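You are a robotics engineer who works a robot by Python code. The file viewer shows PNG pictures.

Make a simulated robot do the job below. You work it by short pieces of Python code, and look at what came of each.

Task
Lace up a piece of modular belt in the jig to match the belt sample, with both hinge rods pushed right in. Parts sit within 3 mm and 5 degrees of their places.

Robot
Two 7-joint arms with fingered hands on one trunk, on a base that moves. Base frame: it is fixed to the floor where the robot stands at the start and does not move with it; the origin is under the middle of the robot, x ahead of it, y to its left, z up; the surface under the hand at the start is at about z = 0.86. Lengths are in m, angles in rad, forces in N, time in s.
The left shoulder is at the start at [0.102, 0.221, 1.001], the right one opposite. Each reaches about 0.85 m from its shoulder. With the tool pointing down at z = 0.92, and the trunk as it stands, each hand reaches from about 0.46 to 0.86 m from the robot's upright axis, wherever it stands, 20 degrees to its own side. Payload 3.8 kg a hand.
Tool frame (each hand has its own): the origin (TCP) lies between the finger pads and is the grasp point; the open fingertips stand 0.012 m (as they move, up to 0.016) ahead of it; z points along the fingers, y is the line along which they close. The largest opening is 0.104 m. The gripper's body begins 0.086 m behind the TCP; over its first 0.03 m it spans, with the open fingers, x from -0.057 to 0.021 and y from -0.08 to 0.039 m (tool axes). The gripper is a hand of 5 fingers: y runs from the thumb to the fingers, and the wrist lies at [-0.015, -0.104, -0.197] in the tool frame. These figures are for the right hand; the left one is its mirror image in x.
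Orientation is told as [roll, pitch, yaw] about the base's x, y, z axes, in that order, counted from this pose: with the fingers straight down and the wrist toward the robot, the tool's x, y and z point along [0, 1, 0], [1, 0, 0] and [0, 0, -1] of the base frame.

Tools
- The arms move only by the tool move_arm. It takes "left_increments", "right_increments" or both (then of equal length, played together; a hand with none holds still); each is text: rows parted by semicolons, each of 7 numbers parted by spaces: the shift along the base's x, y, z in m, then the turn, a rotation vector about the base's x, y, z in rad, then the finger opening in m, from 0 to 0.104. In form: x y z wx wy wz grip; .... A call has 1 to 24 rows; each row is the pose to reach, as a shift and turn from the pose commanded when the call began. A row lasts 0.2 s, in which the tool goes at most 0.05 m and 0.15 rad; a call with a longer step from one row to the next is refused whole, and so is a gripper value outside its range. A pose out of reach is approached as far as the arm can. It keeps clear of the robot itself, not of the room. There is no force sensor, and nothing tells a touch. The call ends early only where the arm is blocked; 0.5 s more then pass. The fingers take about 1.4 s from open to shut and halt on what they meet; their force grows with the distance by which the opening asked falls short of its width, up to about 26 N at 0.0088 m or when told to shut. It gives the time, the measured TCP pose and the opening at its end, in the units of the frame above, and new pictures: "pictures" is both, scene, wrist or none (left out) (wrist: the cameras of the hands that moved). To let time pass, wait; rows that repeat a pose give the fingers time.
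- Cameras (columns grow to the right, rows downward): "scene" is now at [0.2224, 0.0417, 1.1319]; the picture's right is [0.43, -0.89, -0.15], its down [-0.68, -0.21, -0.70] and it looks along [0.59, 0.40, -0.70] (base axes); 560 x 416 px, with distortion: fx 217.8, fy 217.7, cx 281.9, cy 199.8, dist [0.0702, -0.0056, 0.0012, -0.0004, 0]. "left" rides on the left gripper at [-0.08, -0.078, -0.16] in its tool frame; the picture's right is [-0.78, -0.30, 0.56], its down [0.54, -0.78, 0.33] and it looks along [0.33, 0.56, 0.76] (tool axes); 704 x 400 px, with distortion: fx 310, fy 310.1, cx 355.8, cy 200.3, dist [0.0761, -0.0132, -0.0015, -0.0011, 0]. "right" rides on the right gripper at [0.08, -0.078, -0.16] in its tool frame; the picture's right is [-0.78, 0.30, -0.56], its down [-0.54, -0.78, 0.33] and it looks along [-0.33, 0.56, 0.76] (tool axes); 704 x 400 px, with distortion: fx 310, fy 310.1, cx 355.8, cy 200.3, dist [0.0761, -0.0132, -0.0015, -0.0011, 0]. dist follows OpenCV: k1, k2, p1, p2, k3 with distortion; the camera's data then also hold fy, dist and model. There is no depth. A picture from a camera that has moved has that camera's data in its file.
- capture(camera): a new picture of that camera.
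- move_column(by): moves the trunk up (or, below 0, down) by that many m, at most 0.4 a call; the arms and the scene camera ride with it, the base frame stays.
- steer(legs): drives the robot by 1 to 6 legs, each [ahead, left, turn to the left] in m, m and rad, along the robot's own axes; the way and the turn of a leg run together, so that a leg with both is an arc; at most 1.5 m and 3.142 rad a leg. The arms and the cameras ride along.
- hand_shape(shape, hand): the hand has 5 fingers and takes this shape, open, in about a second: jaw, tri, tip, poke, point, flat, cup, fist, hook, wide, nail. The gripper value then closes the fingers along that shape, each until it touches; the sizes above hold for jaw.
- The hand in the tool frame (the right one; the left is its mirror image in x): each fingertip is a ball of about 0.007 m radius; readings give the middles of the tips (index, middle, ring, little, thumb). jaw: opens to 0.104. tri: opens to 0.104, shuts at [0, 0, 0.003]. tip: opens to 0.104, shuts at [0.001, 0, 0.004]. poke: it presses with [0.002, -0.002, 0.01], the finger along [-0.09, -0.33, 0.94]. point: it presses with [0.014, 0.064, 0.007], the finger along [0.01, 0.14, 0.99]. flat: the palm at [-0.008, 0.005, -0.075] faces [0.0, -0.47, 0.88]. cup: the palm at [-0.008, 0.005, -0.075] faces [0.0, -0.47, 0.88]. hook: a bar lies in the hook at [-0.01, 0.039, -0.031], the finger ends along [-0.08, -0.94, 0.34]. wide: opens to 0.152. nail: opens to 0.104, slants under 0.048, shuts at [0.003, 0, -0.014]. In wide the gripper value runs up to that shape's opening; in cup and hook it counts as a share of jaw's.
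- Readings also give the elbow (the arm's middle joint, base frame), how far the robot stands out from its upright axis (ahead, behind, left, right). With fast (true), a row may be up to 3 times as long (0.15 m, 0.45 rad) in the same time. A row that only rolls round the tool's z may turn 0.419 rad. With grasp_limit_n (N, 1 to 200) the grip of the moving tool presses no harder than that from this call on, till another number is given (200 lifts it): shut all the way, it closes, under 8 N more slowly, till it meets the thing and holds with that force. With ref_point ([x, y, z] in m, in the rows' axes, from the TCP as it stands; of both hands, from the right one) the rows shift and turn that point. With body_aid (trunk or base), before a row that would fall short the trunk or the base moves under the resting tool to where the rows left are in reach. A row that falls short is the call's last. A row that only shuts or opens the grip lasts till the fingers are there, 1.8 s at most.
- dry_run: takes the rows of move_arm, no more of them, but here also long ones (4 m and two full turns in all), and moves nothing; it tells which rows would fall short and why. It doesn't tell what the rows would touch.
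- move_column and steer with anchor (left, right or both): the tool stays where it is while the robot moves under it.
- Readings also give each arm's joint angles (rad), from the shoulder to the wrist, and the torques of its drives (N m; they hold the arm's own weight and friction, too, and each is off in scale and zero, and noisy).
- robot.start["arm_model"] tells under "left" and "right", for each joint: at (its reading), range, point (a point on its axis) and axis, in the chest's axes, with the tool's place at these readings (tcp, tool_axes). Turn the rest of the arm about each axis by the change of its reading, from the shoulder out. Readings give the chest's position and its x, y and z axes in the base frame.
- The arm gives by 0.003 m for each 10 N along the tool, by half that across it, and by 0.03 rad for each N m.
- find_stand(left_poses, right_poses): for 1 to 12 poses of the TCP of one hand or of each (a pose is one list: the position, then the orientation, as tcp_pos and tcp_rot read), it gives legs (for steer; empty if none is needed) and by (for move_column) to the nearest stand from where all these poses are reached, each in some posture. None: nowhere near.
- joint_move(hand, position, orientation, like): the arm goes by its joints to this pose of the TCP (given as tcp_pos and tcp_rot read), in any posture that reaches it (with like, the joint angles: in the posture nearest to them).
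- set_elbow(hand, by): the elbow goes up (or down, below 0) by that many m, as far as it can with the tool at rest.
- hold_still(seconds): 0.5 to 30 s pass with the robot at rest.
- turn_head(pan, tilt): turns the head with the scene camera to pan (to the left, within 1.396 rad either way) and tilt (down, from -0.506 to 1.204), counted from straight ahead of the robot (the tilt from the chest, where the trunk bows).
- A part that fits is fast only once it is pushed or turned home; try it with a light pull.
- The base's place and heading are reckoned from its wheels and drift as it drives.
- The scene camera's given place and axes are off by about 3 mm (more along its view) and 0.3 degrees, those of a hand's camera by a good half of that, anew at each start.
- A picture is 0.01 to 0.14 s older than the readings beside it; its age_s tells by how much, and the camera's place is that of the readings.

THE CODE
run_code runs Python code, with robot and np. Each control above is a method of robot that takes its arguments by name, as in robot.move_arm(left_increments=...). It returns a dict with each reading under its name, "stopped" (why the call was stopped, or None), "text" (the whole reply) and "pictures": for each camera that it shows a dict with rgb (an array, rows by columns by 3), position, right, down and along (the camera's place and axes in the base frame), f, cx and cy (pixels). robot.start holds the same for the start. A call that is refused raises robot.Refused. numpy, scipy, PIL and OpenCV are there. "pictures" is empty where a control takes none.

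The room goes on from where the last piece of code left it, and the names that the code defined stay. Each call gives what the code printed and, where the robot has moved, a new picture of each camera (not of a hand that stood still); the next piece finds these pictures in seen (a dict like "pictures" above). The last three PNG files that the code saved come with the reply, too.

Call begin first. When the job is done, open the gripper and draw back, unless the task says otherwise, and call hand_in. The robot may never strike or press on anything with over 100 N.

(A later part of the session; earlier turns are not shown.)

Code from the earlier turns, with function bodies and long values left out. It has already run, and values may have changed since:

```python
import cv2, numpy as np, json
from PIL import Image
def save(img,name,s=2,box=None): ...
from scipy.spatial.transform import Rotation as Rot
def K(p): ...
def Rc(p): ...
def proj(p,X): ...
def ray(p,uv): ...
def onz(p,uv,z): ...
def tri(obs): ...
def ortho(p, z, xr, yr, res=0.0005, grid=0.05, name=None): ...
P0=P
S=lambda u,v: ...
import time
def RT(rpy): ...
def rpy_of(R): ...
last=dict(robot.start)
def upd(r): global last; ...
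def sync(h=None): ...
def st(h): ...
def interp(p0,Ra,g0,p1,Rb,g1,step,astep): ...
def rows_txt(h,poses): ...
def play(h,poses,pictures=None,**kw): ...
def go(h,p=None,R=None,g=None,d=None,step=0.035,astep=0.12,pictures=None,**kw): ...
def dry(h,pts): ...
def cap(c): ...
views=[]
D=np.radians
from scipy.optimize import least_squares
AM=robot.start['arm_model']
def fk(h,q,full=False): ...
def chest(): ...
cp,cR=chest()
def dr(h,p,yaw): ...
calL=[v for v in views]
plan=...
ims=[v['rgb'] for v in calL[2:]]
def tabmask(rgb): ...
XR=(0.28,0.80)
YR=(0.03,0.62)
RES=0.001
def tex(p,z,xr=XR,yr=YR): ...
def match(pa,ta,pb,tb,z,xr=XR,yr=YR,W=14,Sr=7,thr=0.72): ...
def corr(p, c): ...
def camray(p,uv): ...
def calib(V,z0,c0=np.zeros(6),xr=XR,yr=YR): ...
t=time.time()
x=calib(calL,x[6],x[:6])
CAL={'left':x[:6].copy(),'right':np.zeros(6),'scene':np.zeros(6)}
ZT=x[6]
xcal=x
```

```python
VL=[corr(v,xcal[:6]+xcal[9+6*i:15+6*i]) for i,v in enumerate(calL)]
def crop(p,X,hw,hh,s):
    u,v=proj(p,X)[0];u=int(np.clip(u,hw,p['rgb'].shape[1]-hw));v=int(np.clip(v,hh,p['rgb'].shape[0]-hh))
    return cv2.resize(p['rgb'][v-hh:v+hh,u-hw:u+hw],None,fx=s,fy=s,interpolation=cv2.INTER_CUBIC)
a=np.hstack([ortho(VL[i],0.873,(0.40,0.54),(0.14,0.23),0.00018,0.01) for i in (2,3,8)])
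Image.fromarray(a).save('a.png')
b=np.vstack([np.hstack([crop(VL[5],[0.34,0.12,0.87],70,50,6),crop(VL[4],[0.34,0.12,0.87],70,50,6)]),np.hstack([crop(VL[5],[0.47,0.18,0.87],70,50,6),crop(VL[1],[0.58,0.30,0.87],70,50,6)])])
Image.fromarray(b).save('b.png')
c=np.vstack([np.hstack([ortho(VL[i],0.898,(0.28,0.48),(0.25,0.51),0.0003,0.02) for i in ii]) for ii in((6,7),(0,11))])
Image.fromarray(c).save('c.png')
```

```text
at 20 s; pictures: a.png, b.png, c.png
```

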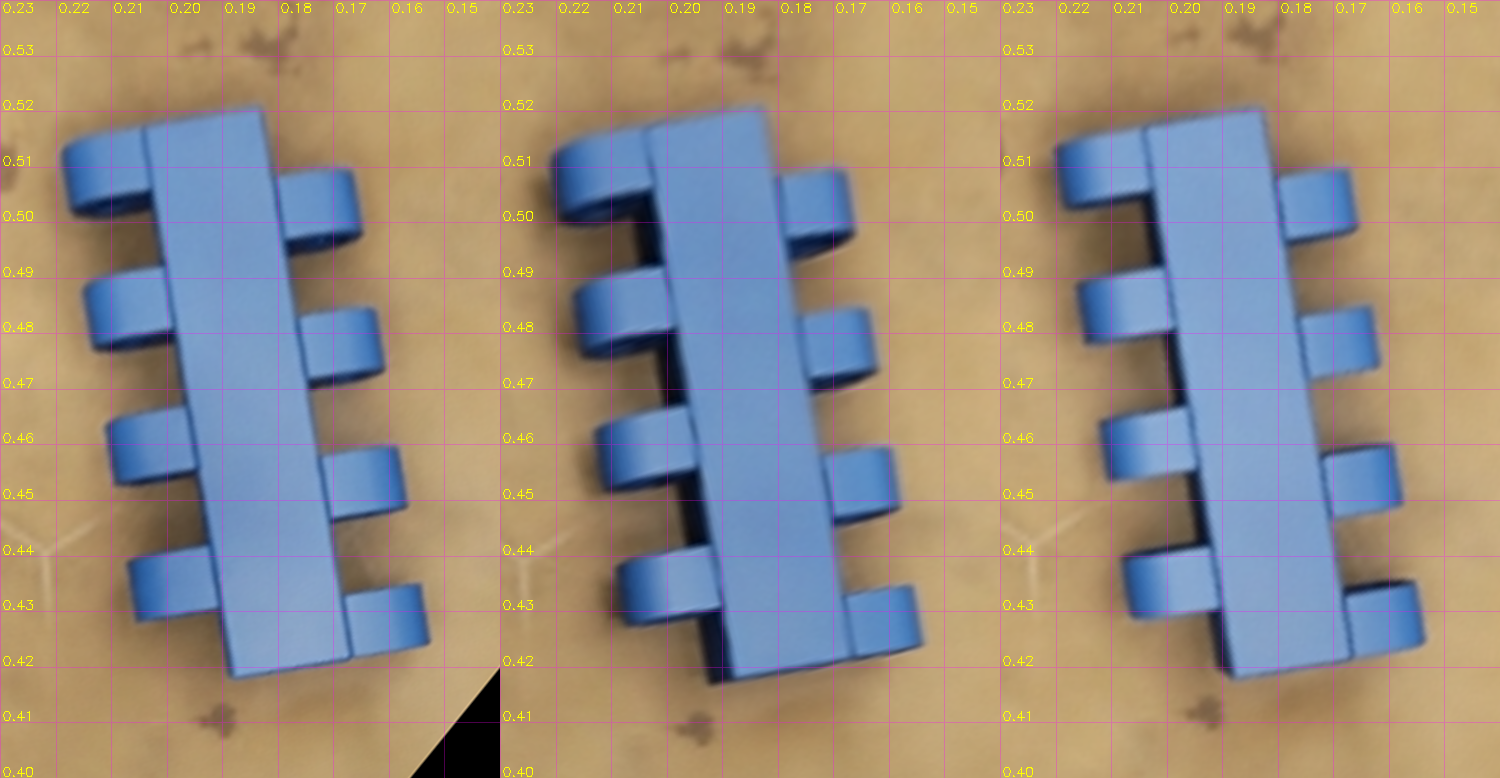

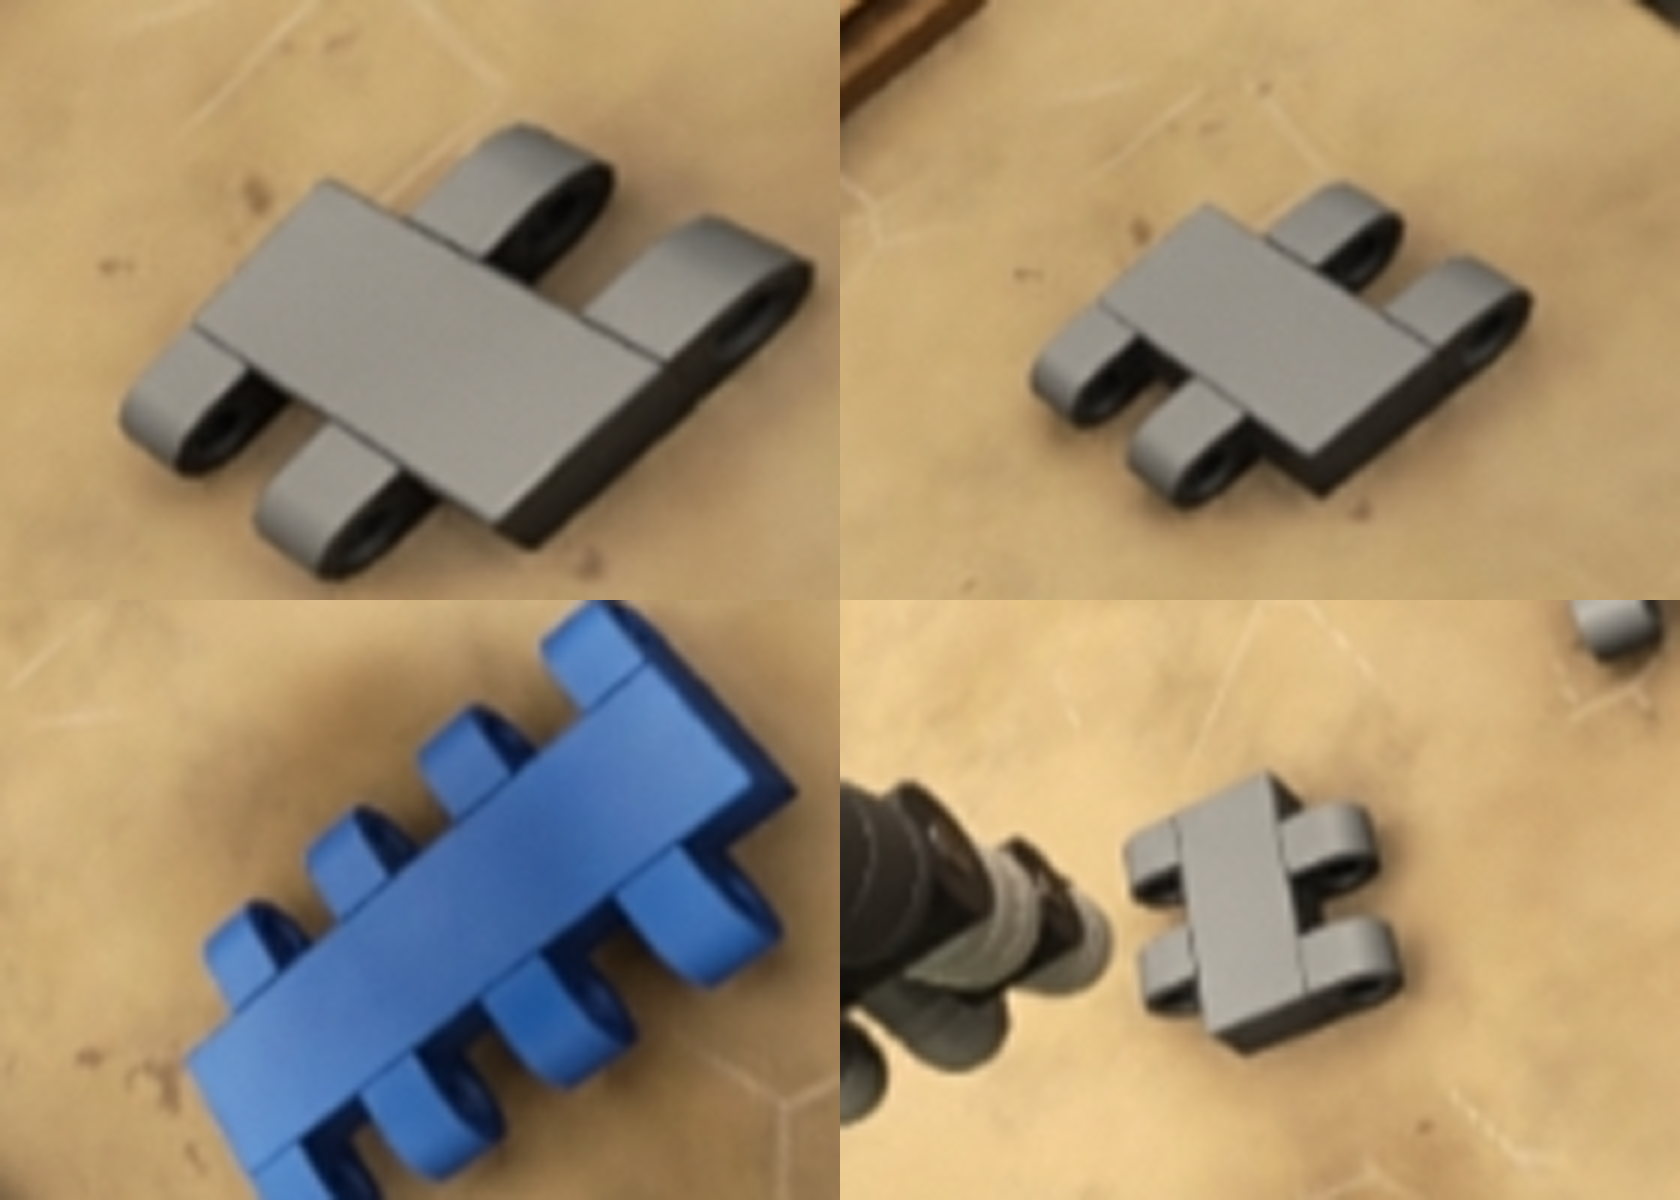

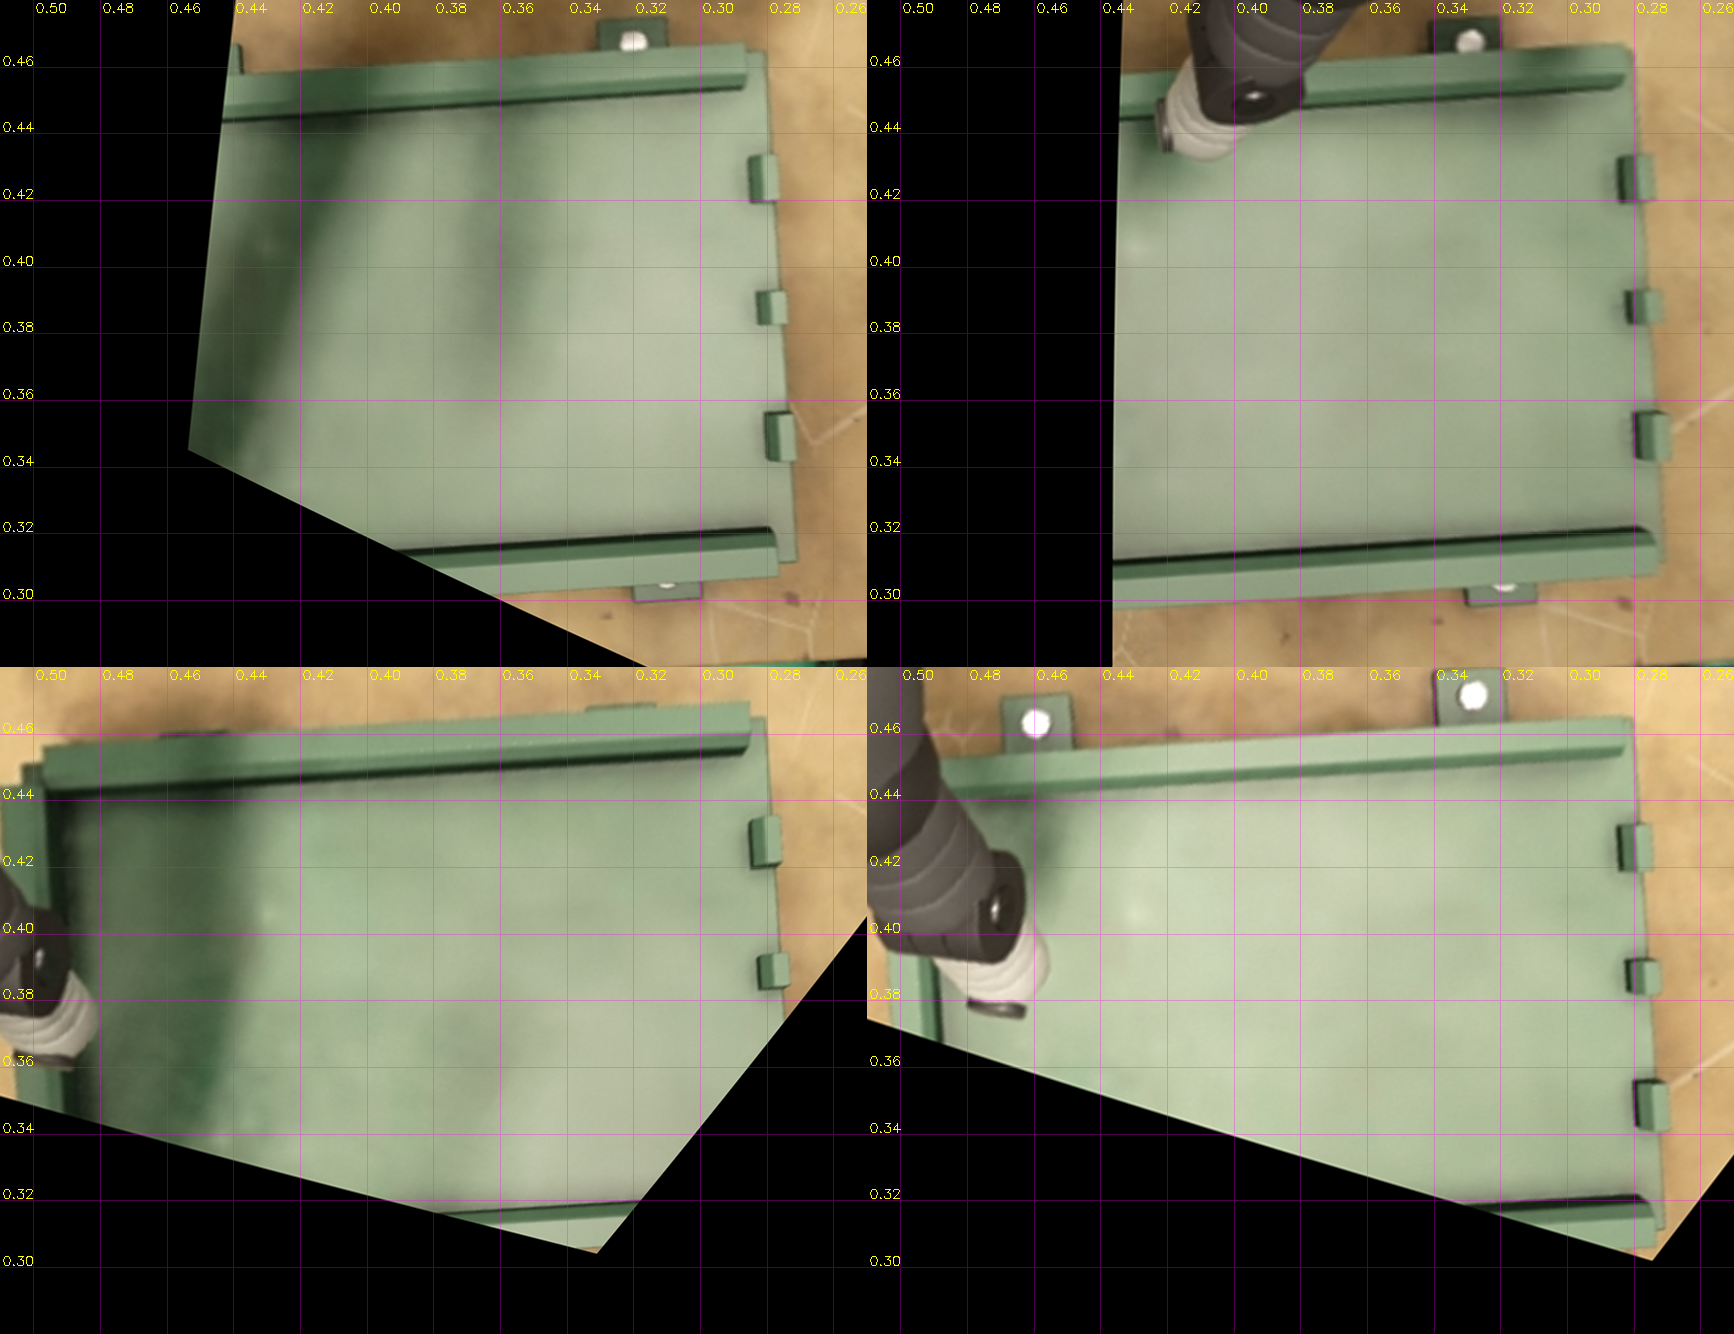

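```python
from scipy.ndimage import map_coordinates
from PIL import ImageDraw
def prism(poly,a,b,axis='y'):
    # convex polygon (counter-clockwise or not) extruded; axis y: poly in (x,z); axis x: poly in (y,z)
    poly=np.array(poly,float);n=len(poly)
    if axis=='y': V=np.r_[np.c_[poly[:,0],np.full(n,a),poly[:,1]],np.c_[poly[:,0],np.full(n,b),poly[:,1]]]
    else: V=np.r_[np.c_[np.full(n,a),poly],np.c_[np.full(n,b),poly]]
    return V
def box(x0,x1,y0,y1,z0,z1): return prism([(x0,z0),(x1,z0),(x1,z1),(x0,z1)],y0,y1)
def topo(V):
    n=len(V)//2;c=V.mean(0);N=[];d=[]
    F=[(i,(i+1)%n,i+n) for i in range(n)]+[(0,n//3,2*n//3),(n,n+n//3,n+2*n//3)]
    for f in F:
        nn=np.cross(V[f[1]]-V[f[0]],V[f[2]]-V[f[0]]);nn/=np.linalg.norm(nn)+1e-15
        if nn@(V[f[0]]-c)<0: nn=-nn
        N.append(nn);d.append(nn@V[f[0]])
    E=[(i,i+n,(i-1)%n,i) for i in range(n)]+[(i,(i+1)%n,i,n) for i in range(n)]+[(i+n,(i+1)%n+n,i,n+1) for i in range(n)]
    return np.array(N),np.array(d),E
MD=dict(t=0.0135,body=0.0215,pitch=0.039,kw=0.011,gap=0.0004,ft=0.005,fh=0.038)
def module(kind,m=None):
    # local: x along the belt, y along the rod, z up from the underside; the +x knuckles start at the -y end
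    m=m or MD;W=0.05 if kind=='G' else 0.1;t=m['t'];r=t/2;hb=m['body']/2;hp=m['pitch']/2;g=m['gap']/2
    out=[box(-hb,hb,-W/2+g,W/2-g,0,t)]
    an=np.linspace(-np.pi/2,np.pi/2,13)
    pol=[(hb,0)]+[(hp+r*np.cos(a),r+r*np.sin(a)) for a in an]+[(hb,t)]
    for i in range(int(round(W/0.025))):
        yc=-W/2+0.00625+0.025*i
        v=prism(pol,yc-m['kw']/2,yc+m['kw']/2);out.append(v);out.append(v*np.array([-1,-1,1]))
    if kind=='W': out.append(box(-m['ft']/2,m['ft']/2,-W/2+g,W/2-g,t,m['fh']))
    return out
def place(pieces,p,R): return [v@R.T+p for v in pieces]
def Rz(a): return Rot.from_euler('z',a).as_matrix()
def hidden(X,o,tops,eps=0.00015):
    h=np.zeros(len(X),bool);Dv=o-X
    for N,d in tops:
        s=d-eps-X@N.T;den=Dv@N.T
        with np.errstate(all='ignore'): t=s/den
        lo=np.where(den<0,t,-np.inf).max(1);hi=np.where(den>0,t,np.inf).min(1)
        h|=(np.maximum(lo,0)<np.minimum(hi,1))&~((den==0)&(s<0)).any(1)
    return h
def samples(pieces,p,occ=(),px=2.5,skipbottom=None):
    o=p['position'];T=[topo(v) for v in pieces];off=np.cumsum([0]+[len(v) for v in pieces]);Sx=[]
    VV=np.vstack(pieces);uv=proj(p,VV)
    for k,(V,(N,d,E)) in enumerate(zip(pieces,T)):
        fr=N@o-d>0
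        for a,b,f1,f2 in E:
            if not(fr[f1] or fr[f2]): continue
            if fr[f1] and fr[f2] and N[f1]@N[f2]>0.9: continue
            A,B=off[k]+a,off[k]+b
            if uv[A,0]<-900 or uv[B,0]<-900:
                L=np.linalg.norm(VV[A]-VV[B])/0.0008
            else: L=np.linalg.norm(uv[A]-uv[B])
            if L<0.7: continue
            n=max(1,int(L/px));ts=(np.arange(n)+0.5)/n
            if n>3: ts=ts[(ts*L>1.6)&((1-ts)*L>1.6)]
            Sx+=[(A,B,t,k) for t in ts]
    Sx=np.array(Sx);A=Sx[:,0].astype(int);B=Sx[:,1].astype(int);t=Sx[:,2:3];kk=Sx[:,3].astype(int)
    X=VV[A]*(1-t)+VV[B]*t
    ok=~hidden(X,o,[(N,d) for N,d,E in T]+[topo(v)[:2] for v in occ])
    for k,(N,d,E) in enumerate(T):
        ok&=~(((X@N.T-d).max(1)<0.00005)&(kk!=k))
    u=proj(p,X);H,W=p['rgb'].shape[:2]
    ok&=(u[:,0]>4)&(u[:,0]<W-5)&(u[:,1]>4)&(u[:,1]<H-5)
    if 'mask' in p: ok[ok]&=p['mask'][u[ok,1].round().astype(int),u[ok,0].round().astype(int)]==0
    A,B,t,X,u=A[ok],B[ok],t[ok],X[ok],u[ok]
    if len(A)==0: return None
    e=VV[B]-VV[A];e/=np.linalg.norm(e,axis=1,keepdims=True)
    dv=proj(p,X+e*1e-4)-u;dv/=np.linalg.norm(dv,axis=1,keepdims=True)+1e-12
    return A,B,t,u,np.c_[-dv[:,1],dv[:,0]]
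def measure(p,u,n,rng,gmin=5):
    if 'lin' not in p: p['lin']=p['rgb'].astype(np.float32)
    s=np.arange(-rng-1,rng+1.01,0.25);tg=np.c_[n[:,1],-n[:,0]];pr=0
    for w in(-0.8,0,0.8):
        q=u[:,None]+n[:,None]*s[None,:,None]+tg[:,None]*w
        pr=pr+np.stack([map_coordinates(p['lin'][...,c],[q[...,1],q[...,0]],order=1,mode='nearest') for c in range(3)],-1)/3
    g=np.linalg.norm(pr[:,6:]-pr[:,:-6],axis=2)/1.5;sg=s[3:-3]
    pk=(g[:,1:-1]>=g[:,:-2])&(g[:,1:-1]>g[:,2:])
    sc=np.where(pk,np.minimum(g[:,1:-1],45)*np.exp(-(sg[1:-1]/rng)**2*1.0),0)
    i=sc.argmax(1)+1;ar=np.arange(len(u));a,b,c=g[ar,i-1],g[ar,i],g[ar,i+1]
    dd=sg[i]+0.25*0.5*(a-c)/(a-2*b+c-1e-9)
    return dd,(sc.max(1)>0)&(b>gmin),np.minimum(b,30)/30
def fit(build,x0,V,rngs=(5,3,2,1.5,1.5),occ=(),prior=None,camf=None,verbose=True,px=2.5):
    x=np.array(x0,float);x00=x.copy()
    getV=(lambda x:V) if camf is None else camf
    for rng in rngs:
        pcs=build(x);M=[]
        for i,p in enumerate(getV(x)):
            s=samples(pcs,p,occ,px)
            if s is None: continue
            A,B,t,u,n=s;dd,ok,w=measure(V[i],u,n,rng)
            M.append((i,A[ok],B[ok],t[ok],(u+n*dd[:,None])[ok],n[ok],np.sqrt(w[ok])))
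        def res(x):
            VV=np.vstack(build(x));C=getV(x)
            o=[((proj(C[i],VV[A]*(1-t)+VV[B]*t)-u)*n).sum(1)*w for i,A,B,t,u,n,w in M]
            if prior is not None: o.append((x-x00)/np.array(prior)*0.5)
            return np.concatenate(o)
        s=least_squares(res,x,loss='cauchy',f_scale=max(0.35,rng/4),x_scale=1e-3,max_nfev=25);x=s.x
    fit.sd=np.sqrt(np.diag(np.linalg.pinv(s.jac.T@s.jac)))*0.5;fit.med=np.median(abs(s.fun));fit.inl=np.mean(abs(s.fun)<0.6);fit.n=len(s.fun)
    if verbose: print('fit n',len(s.fun),'med px %.2f'%fit.med,'inl %.2f'%fit.inl,'x',np.round(x*1000,2),'sd',np.round(fit.sd*1000,2))
    return x
def overlay(p,pcs,occ=(),s=6,pad=14,boxx=None,col=(255,0,0),size=None):
    q={k:v for k,v in p.items() if k!='mask'}
    sm=samples(pcs,p,occ,px=1.5)
    u=sm[3] if sm is not None else np.array([[350,200.]])
    H,W=p['rgb'].shape[:2]
    x0,y0,x1,y1=boxx or (max(0,int(u[:,0].min())-pad),max(0,int(u[:,1].min())-pad),min(W,int(u[:,0].max())+pad),min(H,int(u[:,1].max())+pad))
    if size: s=min(size[0]/(x1-x0),size[1]/(y1-y0))
    im=cv2.resize(p['rgb'][y0:y1,x0:x1],None,fx=s,fy=s,interpolation=cv2.INTER_CUBIC)
    for a,b in u: cv2.circle(im,(int(round(((a-x0+.5)*s-.5)*4)),int(round(((b-y0+.5)*s-.5)*4))),5,col,-1,cv2.LINE_AA,2)
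    return im
def sheet(ims,name,cols=2):
    h=max(i.shape[0] for i in ims);w=max(i.shape[1] for i in ims);rows=(len(ims)+cols-1)//cols
    o=np.zeros((rows*h,cols*w,3),np.uint8)
    for k,i in enumerate(ims): o[k//cols*h:k//cols*h+i.shape[0],k%cols*w:k%cols*w+i.shape[1]]=i
    Image.fromarray(o).save(name)
# hand mask (jaw open) from the pixels that never change
stack=np.stack([v['rgb'].astype(float) for v in calL]);tm=np.stack([tabmask(v['rgb']) for v in calL]).max(0)
HM=np.zeros((400,704),np.uint8)
cv2.fillPoly(HM,[np.array([(0,268),(70,268),(150,205),(215,155),(268,138),(330,155),(360,172),(360,195),(325,215),(290,222),(335,250),(365,305),(405,330),(424,360),(420,385),(395,385),(360,375),(300,345),(255,320),(205,400),(0,400)])],1)
for v in VL: v['mask']=HM
keys=['t','body','pitch','kw','gap']
def bB(x):
    m=dict(MD);m.update(zip(keys,x[3:8]));return place(module('B',m),np.array([x[0],x[1],ZT]),Rz(x[2]))
xb=fit(bB,[0.4695,0.1852,D(98.7)]+[MD[k] for k in keys],[VL[i] for i in(1,2,3,4,5,6,8,9,11)],rngs=(3,2,1.5,1.5))
sheet([overlay(VL[i],bB(xb),size=(850,600)) for i in(2,4,5,11)],'a.png')
```

```text
fit n 2555 med px 0.27 inl 0.81 x [ 469.25  185.74 1732.17   15.04   21.29   37.62   11.18   -0.24] sd [0.03 0.03 0.63 0.1  0.06 0.13 0.05 0.09]
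at 20 s; pictures: a.png
```

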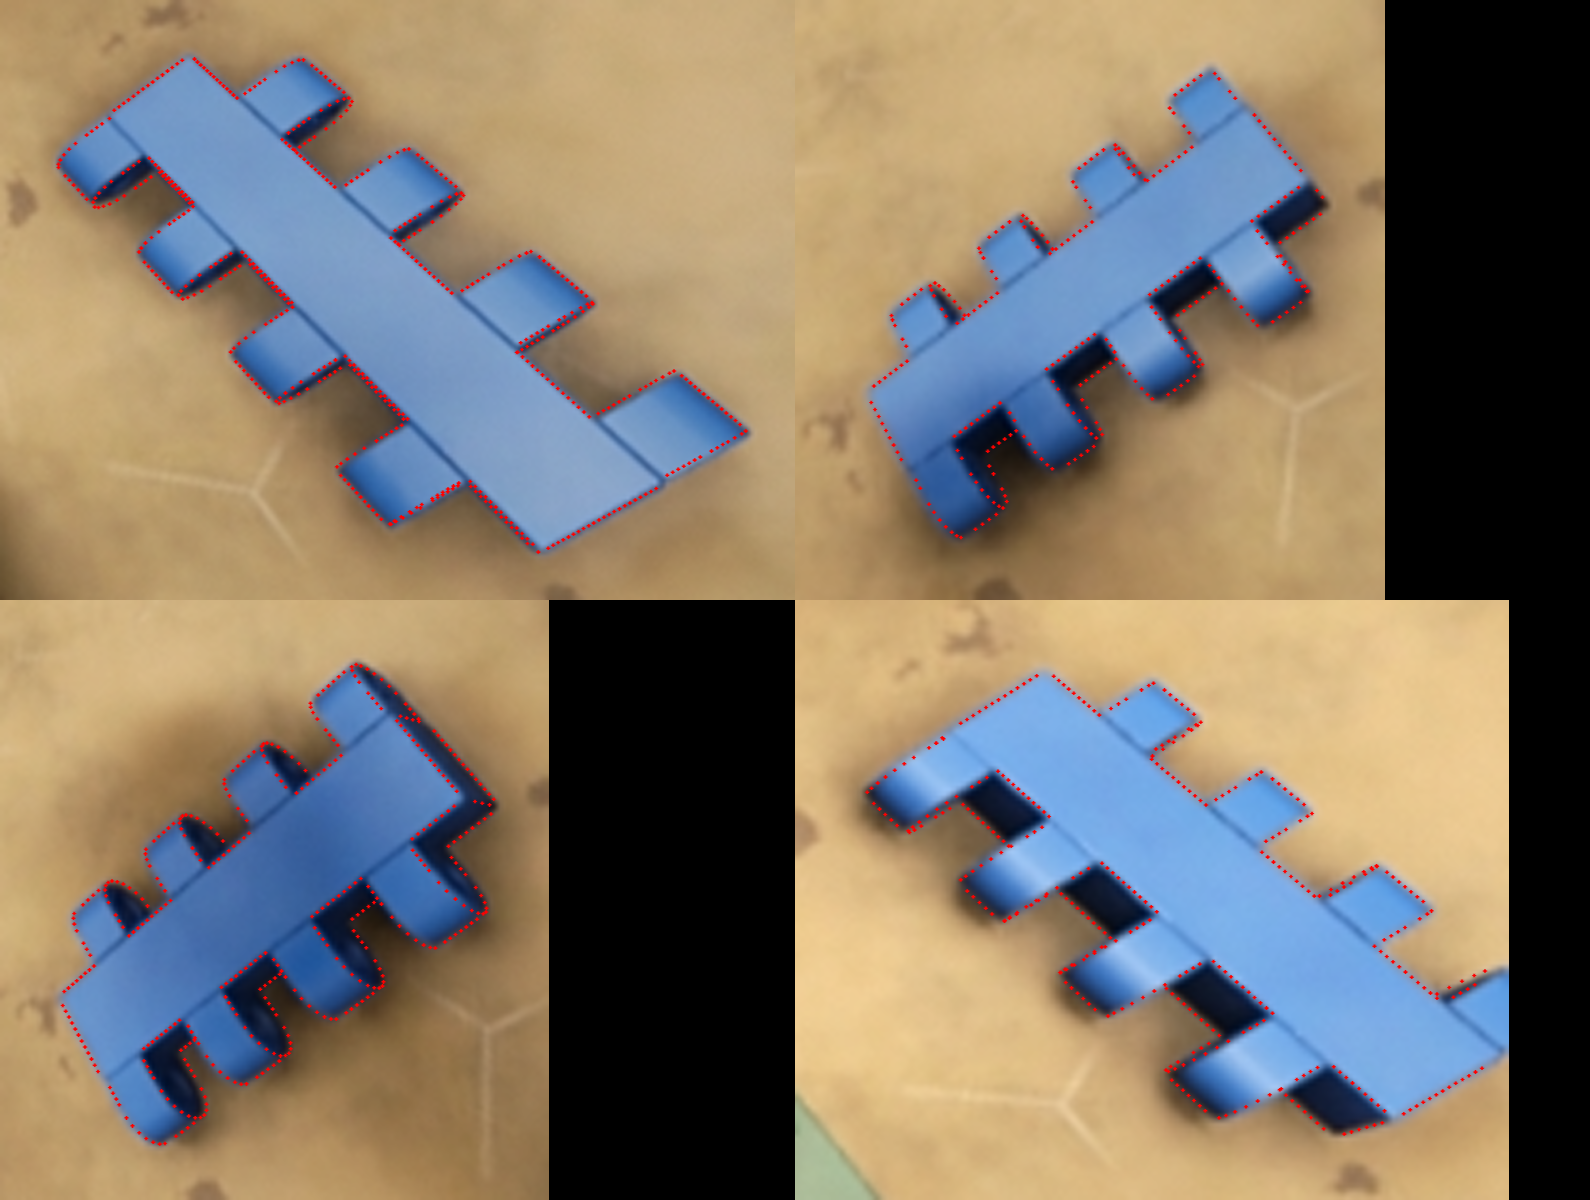

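```python
MD.update(t=0.0148,body=0.0213,pitch=0.0378,kw=0.0111,gap=0.0)
JD=dict(hx=0.066,hy=0.1015,ww=0.011,wh=0.009,cw=0.004,ch=0.004,lh=0.006,lw=0.007,lcw=0.003,lch=0.003,eh=0.018,ew=0.011,ecw=0.004,ech=0.004,wy0=-0.1005,py0=-0.1075,l1=0.0385,l1w=0.007,l2w=0.005,pt=0.006,wy1=0.1015)
def jig(j=None):
    # local origin: middle of the pocket on the floor
    j=j or JD;hx,hy=j['hx'],j['hy'];o=[]
    o.append(box(-hx-j['ww'],hx+j['ww'],j['py0'],hy+j['ew'],-j['pt'],0))
    pol=[(hx,0),(hx+j['ww'],0),(hx+j['ww'],j['wh']),(hx+j['cw'],j['wh']),(hx,j['wh']-j['ch'])]
    w=prism(pol,j['wy0'],j['wy1']);o+=[w,w*np.array([-1,1,1])]
    o.append(prism([(hy,0),(hy+j['ew'],0),(hy+j['ew'],j['eh']),(hy+j['ecw'],j['eh']),(hy,j['eh']-j['ech'])],-hx,hx,'x'))
    lp=[(-hy,0),(-hy-j['lw'],0),(-hy-j['lw'],j['lh']),(-hy-j['lcw'],j['lh']),(-hy,j['lh']-j['lch'])]
    for c,w in((-j['l1'],j['l1w']),(0,j['l2w']),(j['l1'],j['l1w'])): o.append(prism(lp,c-w,c+w,'x'))
    return o
V0=corr(P0['left'],CAL['left']);V0['mask']=HM
xj=np.array([0.3825,0.3825,D(3),0.898])
def bJ0(x): return place(jig(),np.array([x[0],x[1],x[3]]),Rz(x[2]))
JV=[VL[i] for i in(0,1,3,4,6,7,8,9,11)]+[V0]
xj=fit(bJ0,xj,JV,rngs=(4,3,2))
jk=list(JD)
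def bJ(x): return place(jig(dict(zip(jk,x[4:]))),np.array([x[0],x[1],x[3]]),Rz(x[2]))
xj2=fit(bJ,np.r_[xj,[JD[k] for k in jk]],JV,rngs=(4,3,2,1.5,1.5),prior=[1]*4+[0.002]*len(jk))
print(dict(zip(jk,np.round(xj2[4:]*1000,1))))
sheet([overlay(v,bJ(xj2),size=(900,640)) for v in(V0,VL[0],VL[6],VL[4])],'a.png')
sheet([crop(VL[0],[0.44,0.49,0.9],70,50,6),crop(V0,[0.31,0.48,0.9],70,50,6),crop(VL[3],[0.43,0.28,0.9],70,50,6),crop(P0['scene'],[0.33,0.29,0.9],50,35,8)],'b.png')
```

```text
fit n 4148 med px 0.45 inl 0.58 x [381.39 383.94  63.26 899.51] sd [0.02 0.02 0.23 0.05]
fit n 4323 med px 0.16 inl 0.93 x [ 381.25  385.38   63.76  898.04   65.22  102.14   11.83   11.14    3.27    2.16    7.6     7.67    3.19    1.81   15.1    11.2    -1.53    3.61 -101.97
 -109.41   38.02    6.75    4.7     0.32  101.88] sd [0.02 0.24 0.18 0.11 0.03 0.24 0.04 0.14 0.04 0.15 0.18 0.06 0.06 0.24 0.33 0.49 0.49 2.01 0.25 0.24 0.05 0.05 0.07 0.29 0.41]
{'hx': np.float64(65.2), 'hy': np.float64(102.1), 'ww': np.float64(11.8), 'wh': np.float64(11.1), 'cw': np.float64(3.3), 'ch': np.float64(2.2), 'lh': np.float64(7.6), 'lw': np.float64(7.7), 'lcw': np.float64(3.2), 'lch': np.float64(1.8), 'eh': np.float64(15.1), 'ew': np.float64(11.2), 'ecw': np.float64(-1.5), 'ech': np.float64(3.6), 'wy0': np.float64(-102.0), 'py0': np.float64(-109.4), 'l1': np.float64(38.0), 'l1w': np.float64(6.7), 'l2w': np.float64(4.7), 'pt': np.float64(0.3), 'wy1': np.float64(101.9)}
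at 20 s; pictures: a.png, b.png
```

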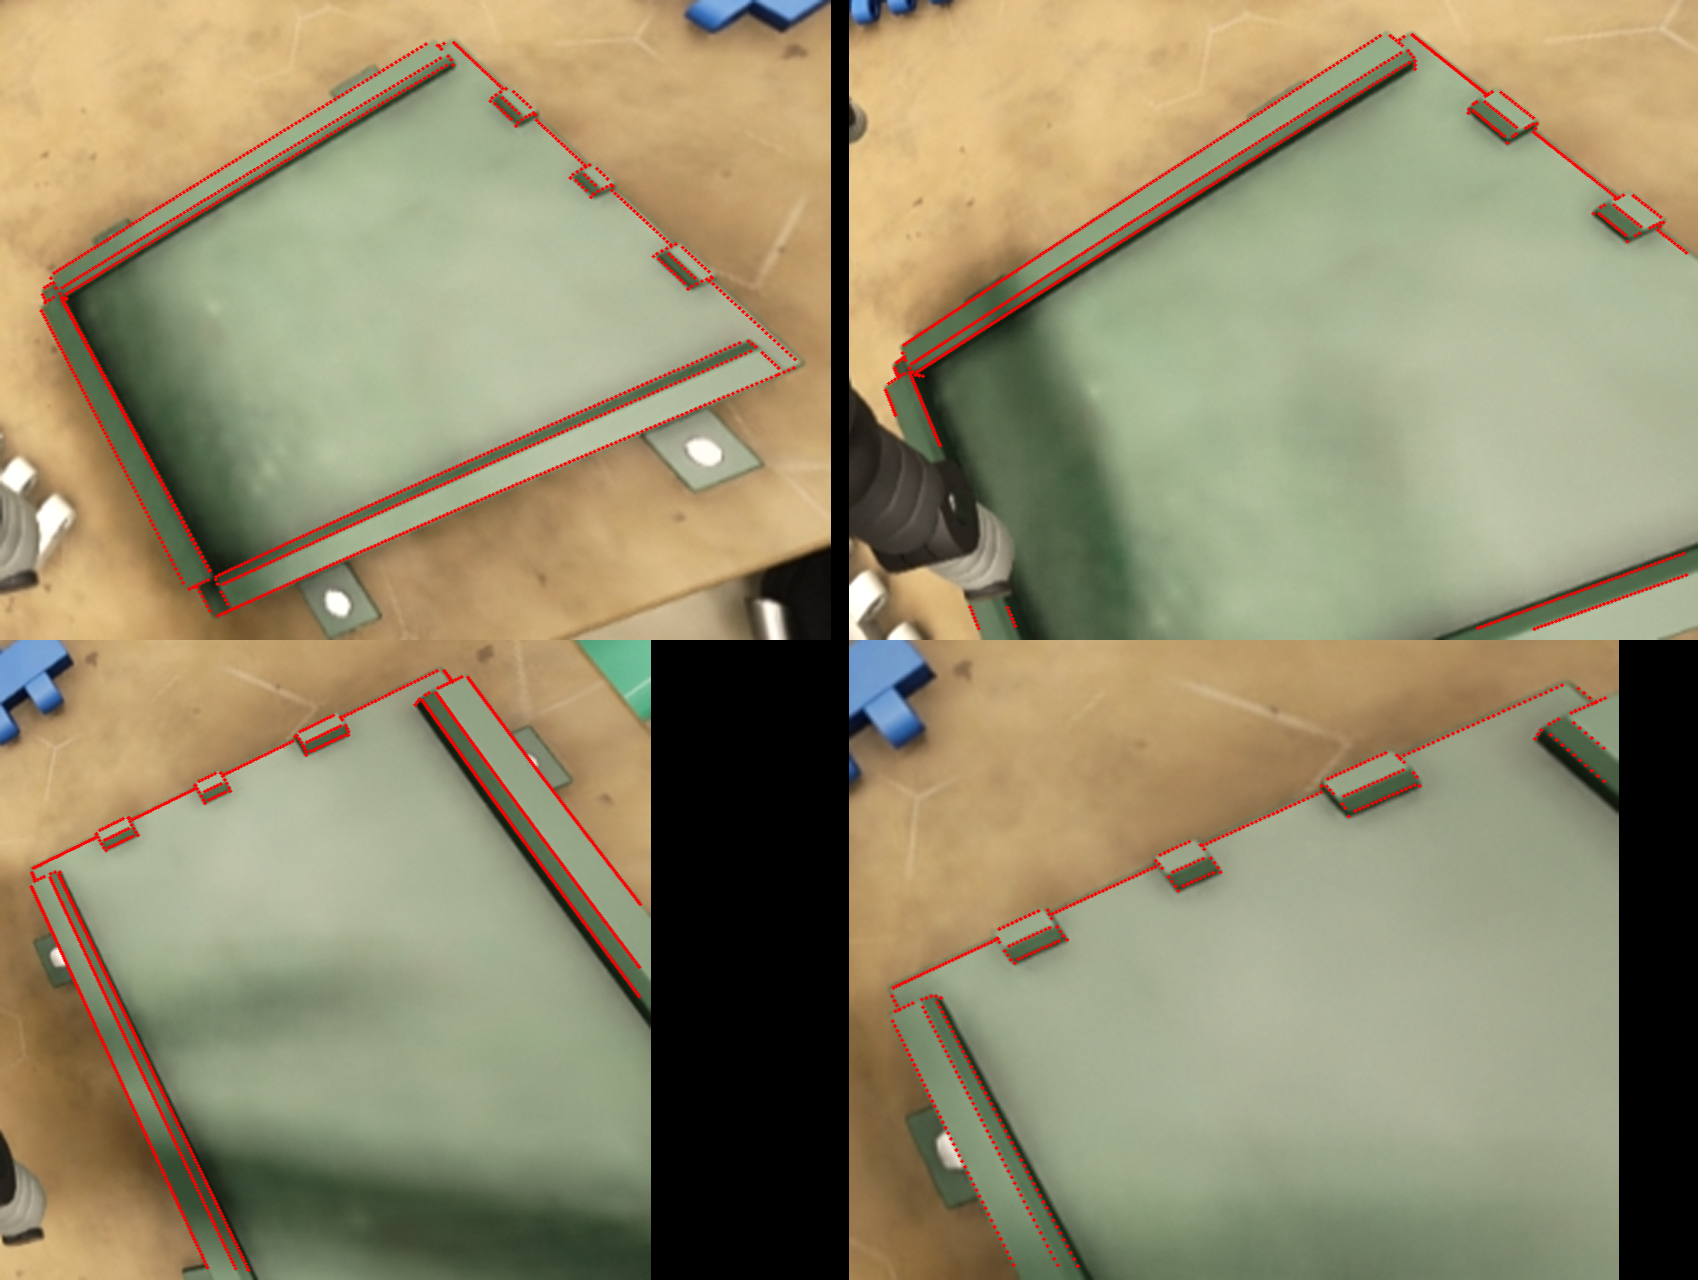

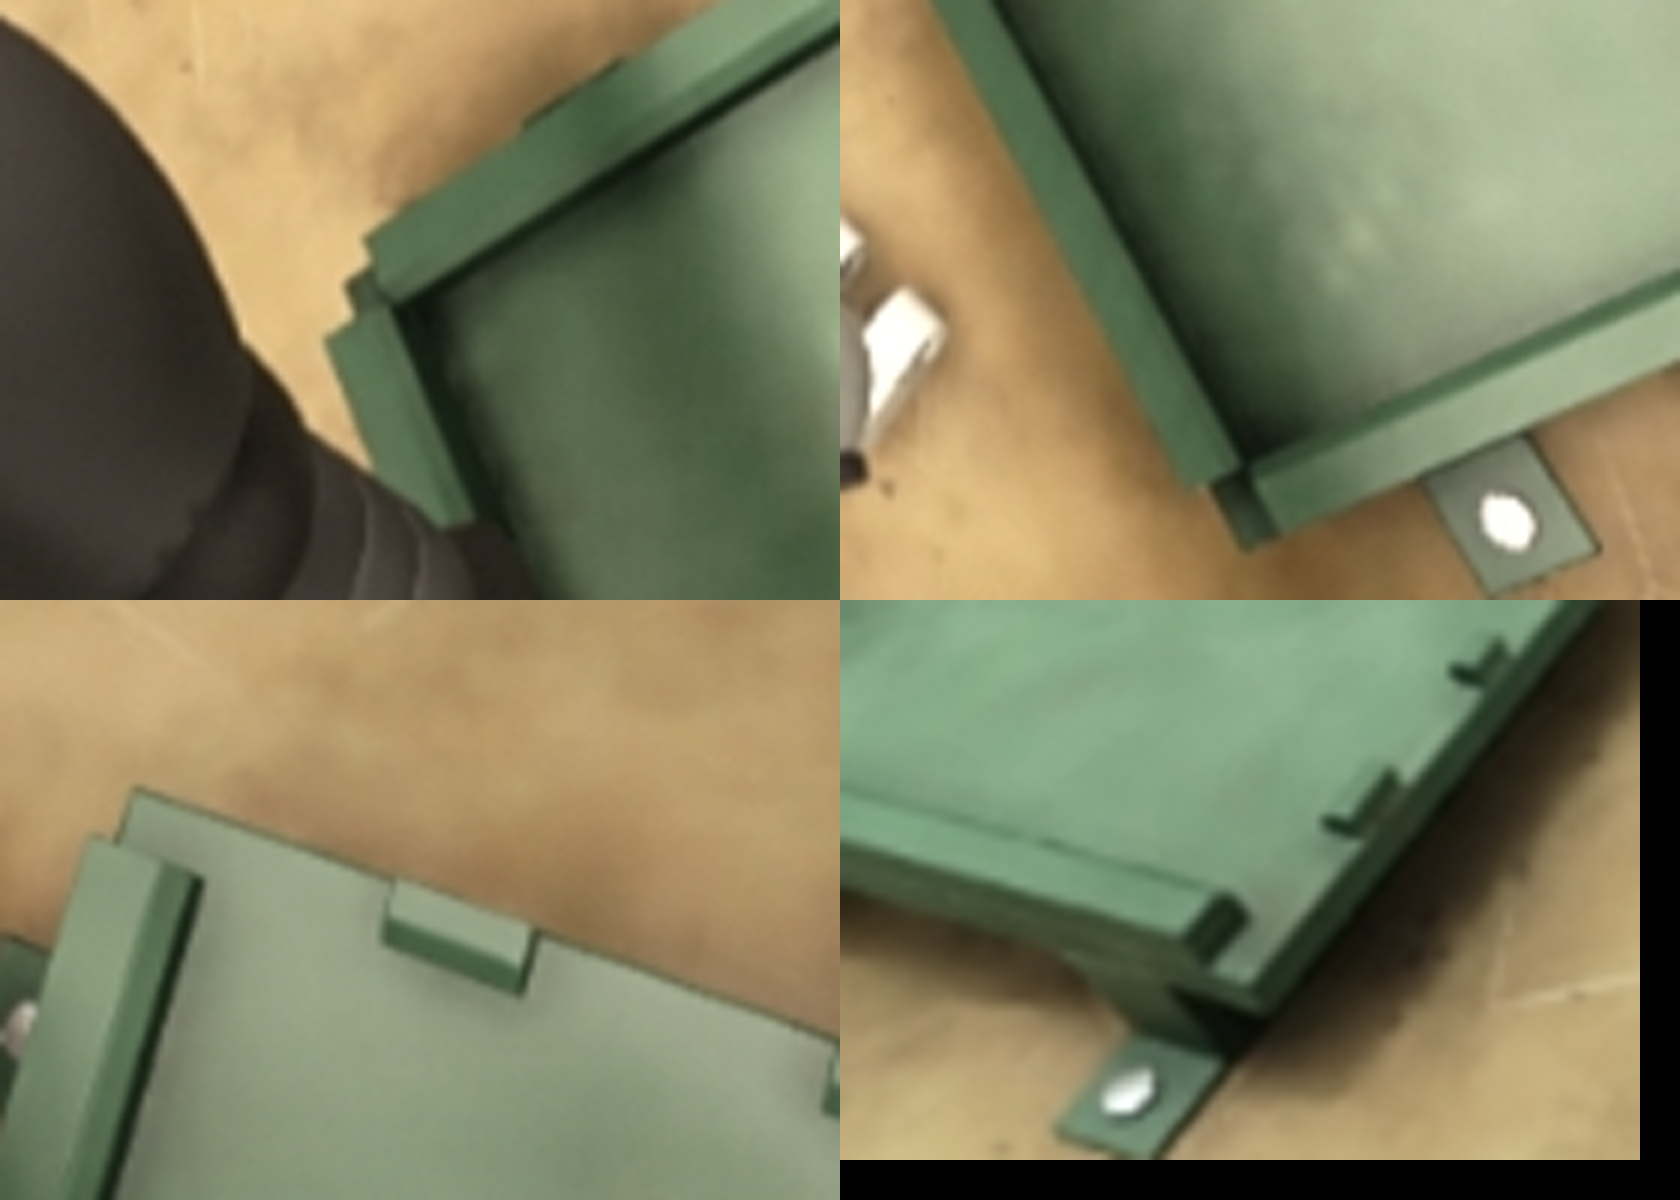

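```python
JD.update(dict(zip(jk,xj2[4:])));JD.update(ecw=0.0005,ech=0.0005,eh=0.0155,ew=0.012,pt=0.006)
JP=np.array([xj2[0],xj2[1],xj2[3]]);JA=xj2[2]
JIG=place(jig(),JP,Rz(JA))
def bm(kind,z=None): return lambda x: place(module(kind),np.array([x[0],x[1],ZT if z is None else z]),Rz(x[2]))
ov=[ortho(V0,0.874,(0.28,0.82),(0.08,0.68),0.0006,0.02),]
Image.fromarray(ov[0]).save('b.png')
parts={'B1':xb[:3]}
init={'G1':([0.343,0.125,D(14)],(4,5,7)),'G2':([0.602,0.193,D(-12)],(1,2,3,8,9,10,11)),'G3':([0.581,0.303,D(78)],(0,1,2,3,9,10,11)),'B2':([0.672,0.428,D(-20)],(0,10,11)),'G4':([0.735,0.552,D(25)],(0,11)),'W1':([0.705,0.198,D(-19)],(1,2,8,9,10))}
ims=[]
for k,(x0,vi) in init.items():
    Vv=[VL[i] for i in vi]
    best=None
    for dx in(-0.006,0,0.006):
        for dy in(-0.006,0,0.006):
            x=fit(bm(k[0]),np.array(x0)+[dx,dy,0],Vv[:2],rngs=(5,3,2,1.5),verbose=False,px=4)
            if best is None or fit.inl*fit.n>best[0]: best=(fit.inl*fit.n,x)
    print(k,end=' ');parts[k]=fit(bm(k[0]),best[1],Vv,rngs=(2,1.5))
    ims.append(overlay(Vv[-1],bm(k[0])(parts[k]),size=(550,450)))
sheet(ims,'a.png',3)
```

```text
G1 fit n 477 med px 0.22 inl 0.94 x [343.83 124.72 209.89] sd [0.05 0.05 2.41]
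G2 fit n 919 med px 0.25 inl 0.87 x [ 604.47  195.65 -274.43] sd [0.05 0.03 1.55]
G3 fit n 1006 med px 0.20 inl 0.96 x [ 582.59  303.13 1322.35] sd [0.04 0.04 1.73]
B2 fit n 634 med px 0.23 inl 0.93 x [ 671.03  433.64 -471.12] sd [0.08 0.06 2.19]
G4 fit n 123 med px 0.23 inl 0.96 x [732.33 555.13 411.41] sd [0.27 0.19 9.02]
W1 fit n 968 med px 0.35 inl 0.70 x [ 711.69  200.38 -317.98] sd [0.06 0.05 1.82]
at 20 s; pictures: b.png, a.png
```

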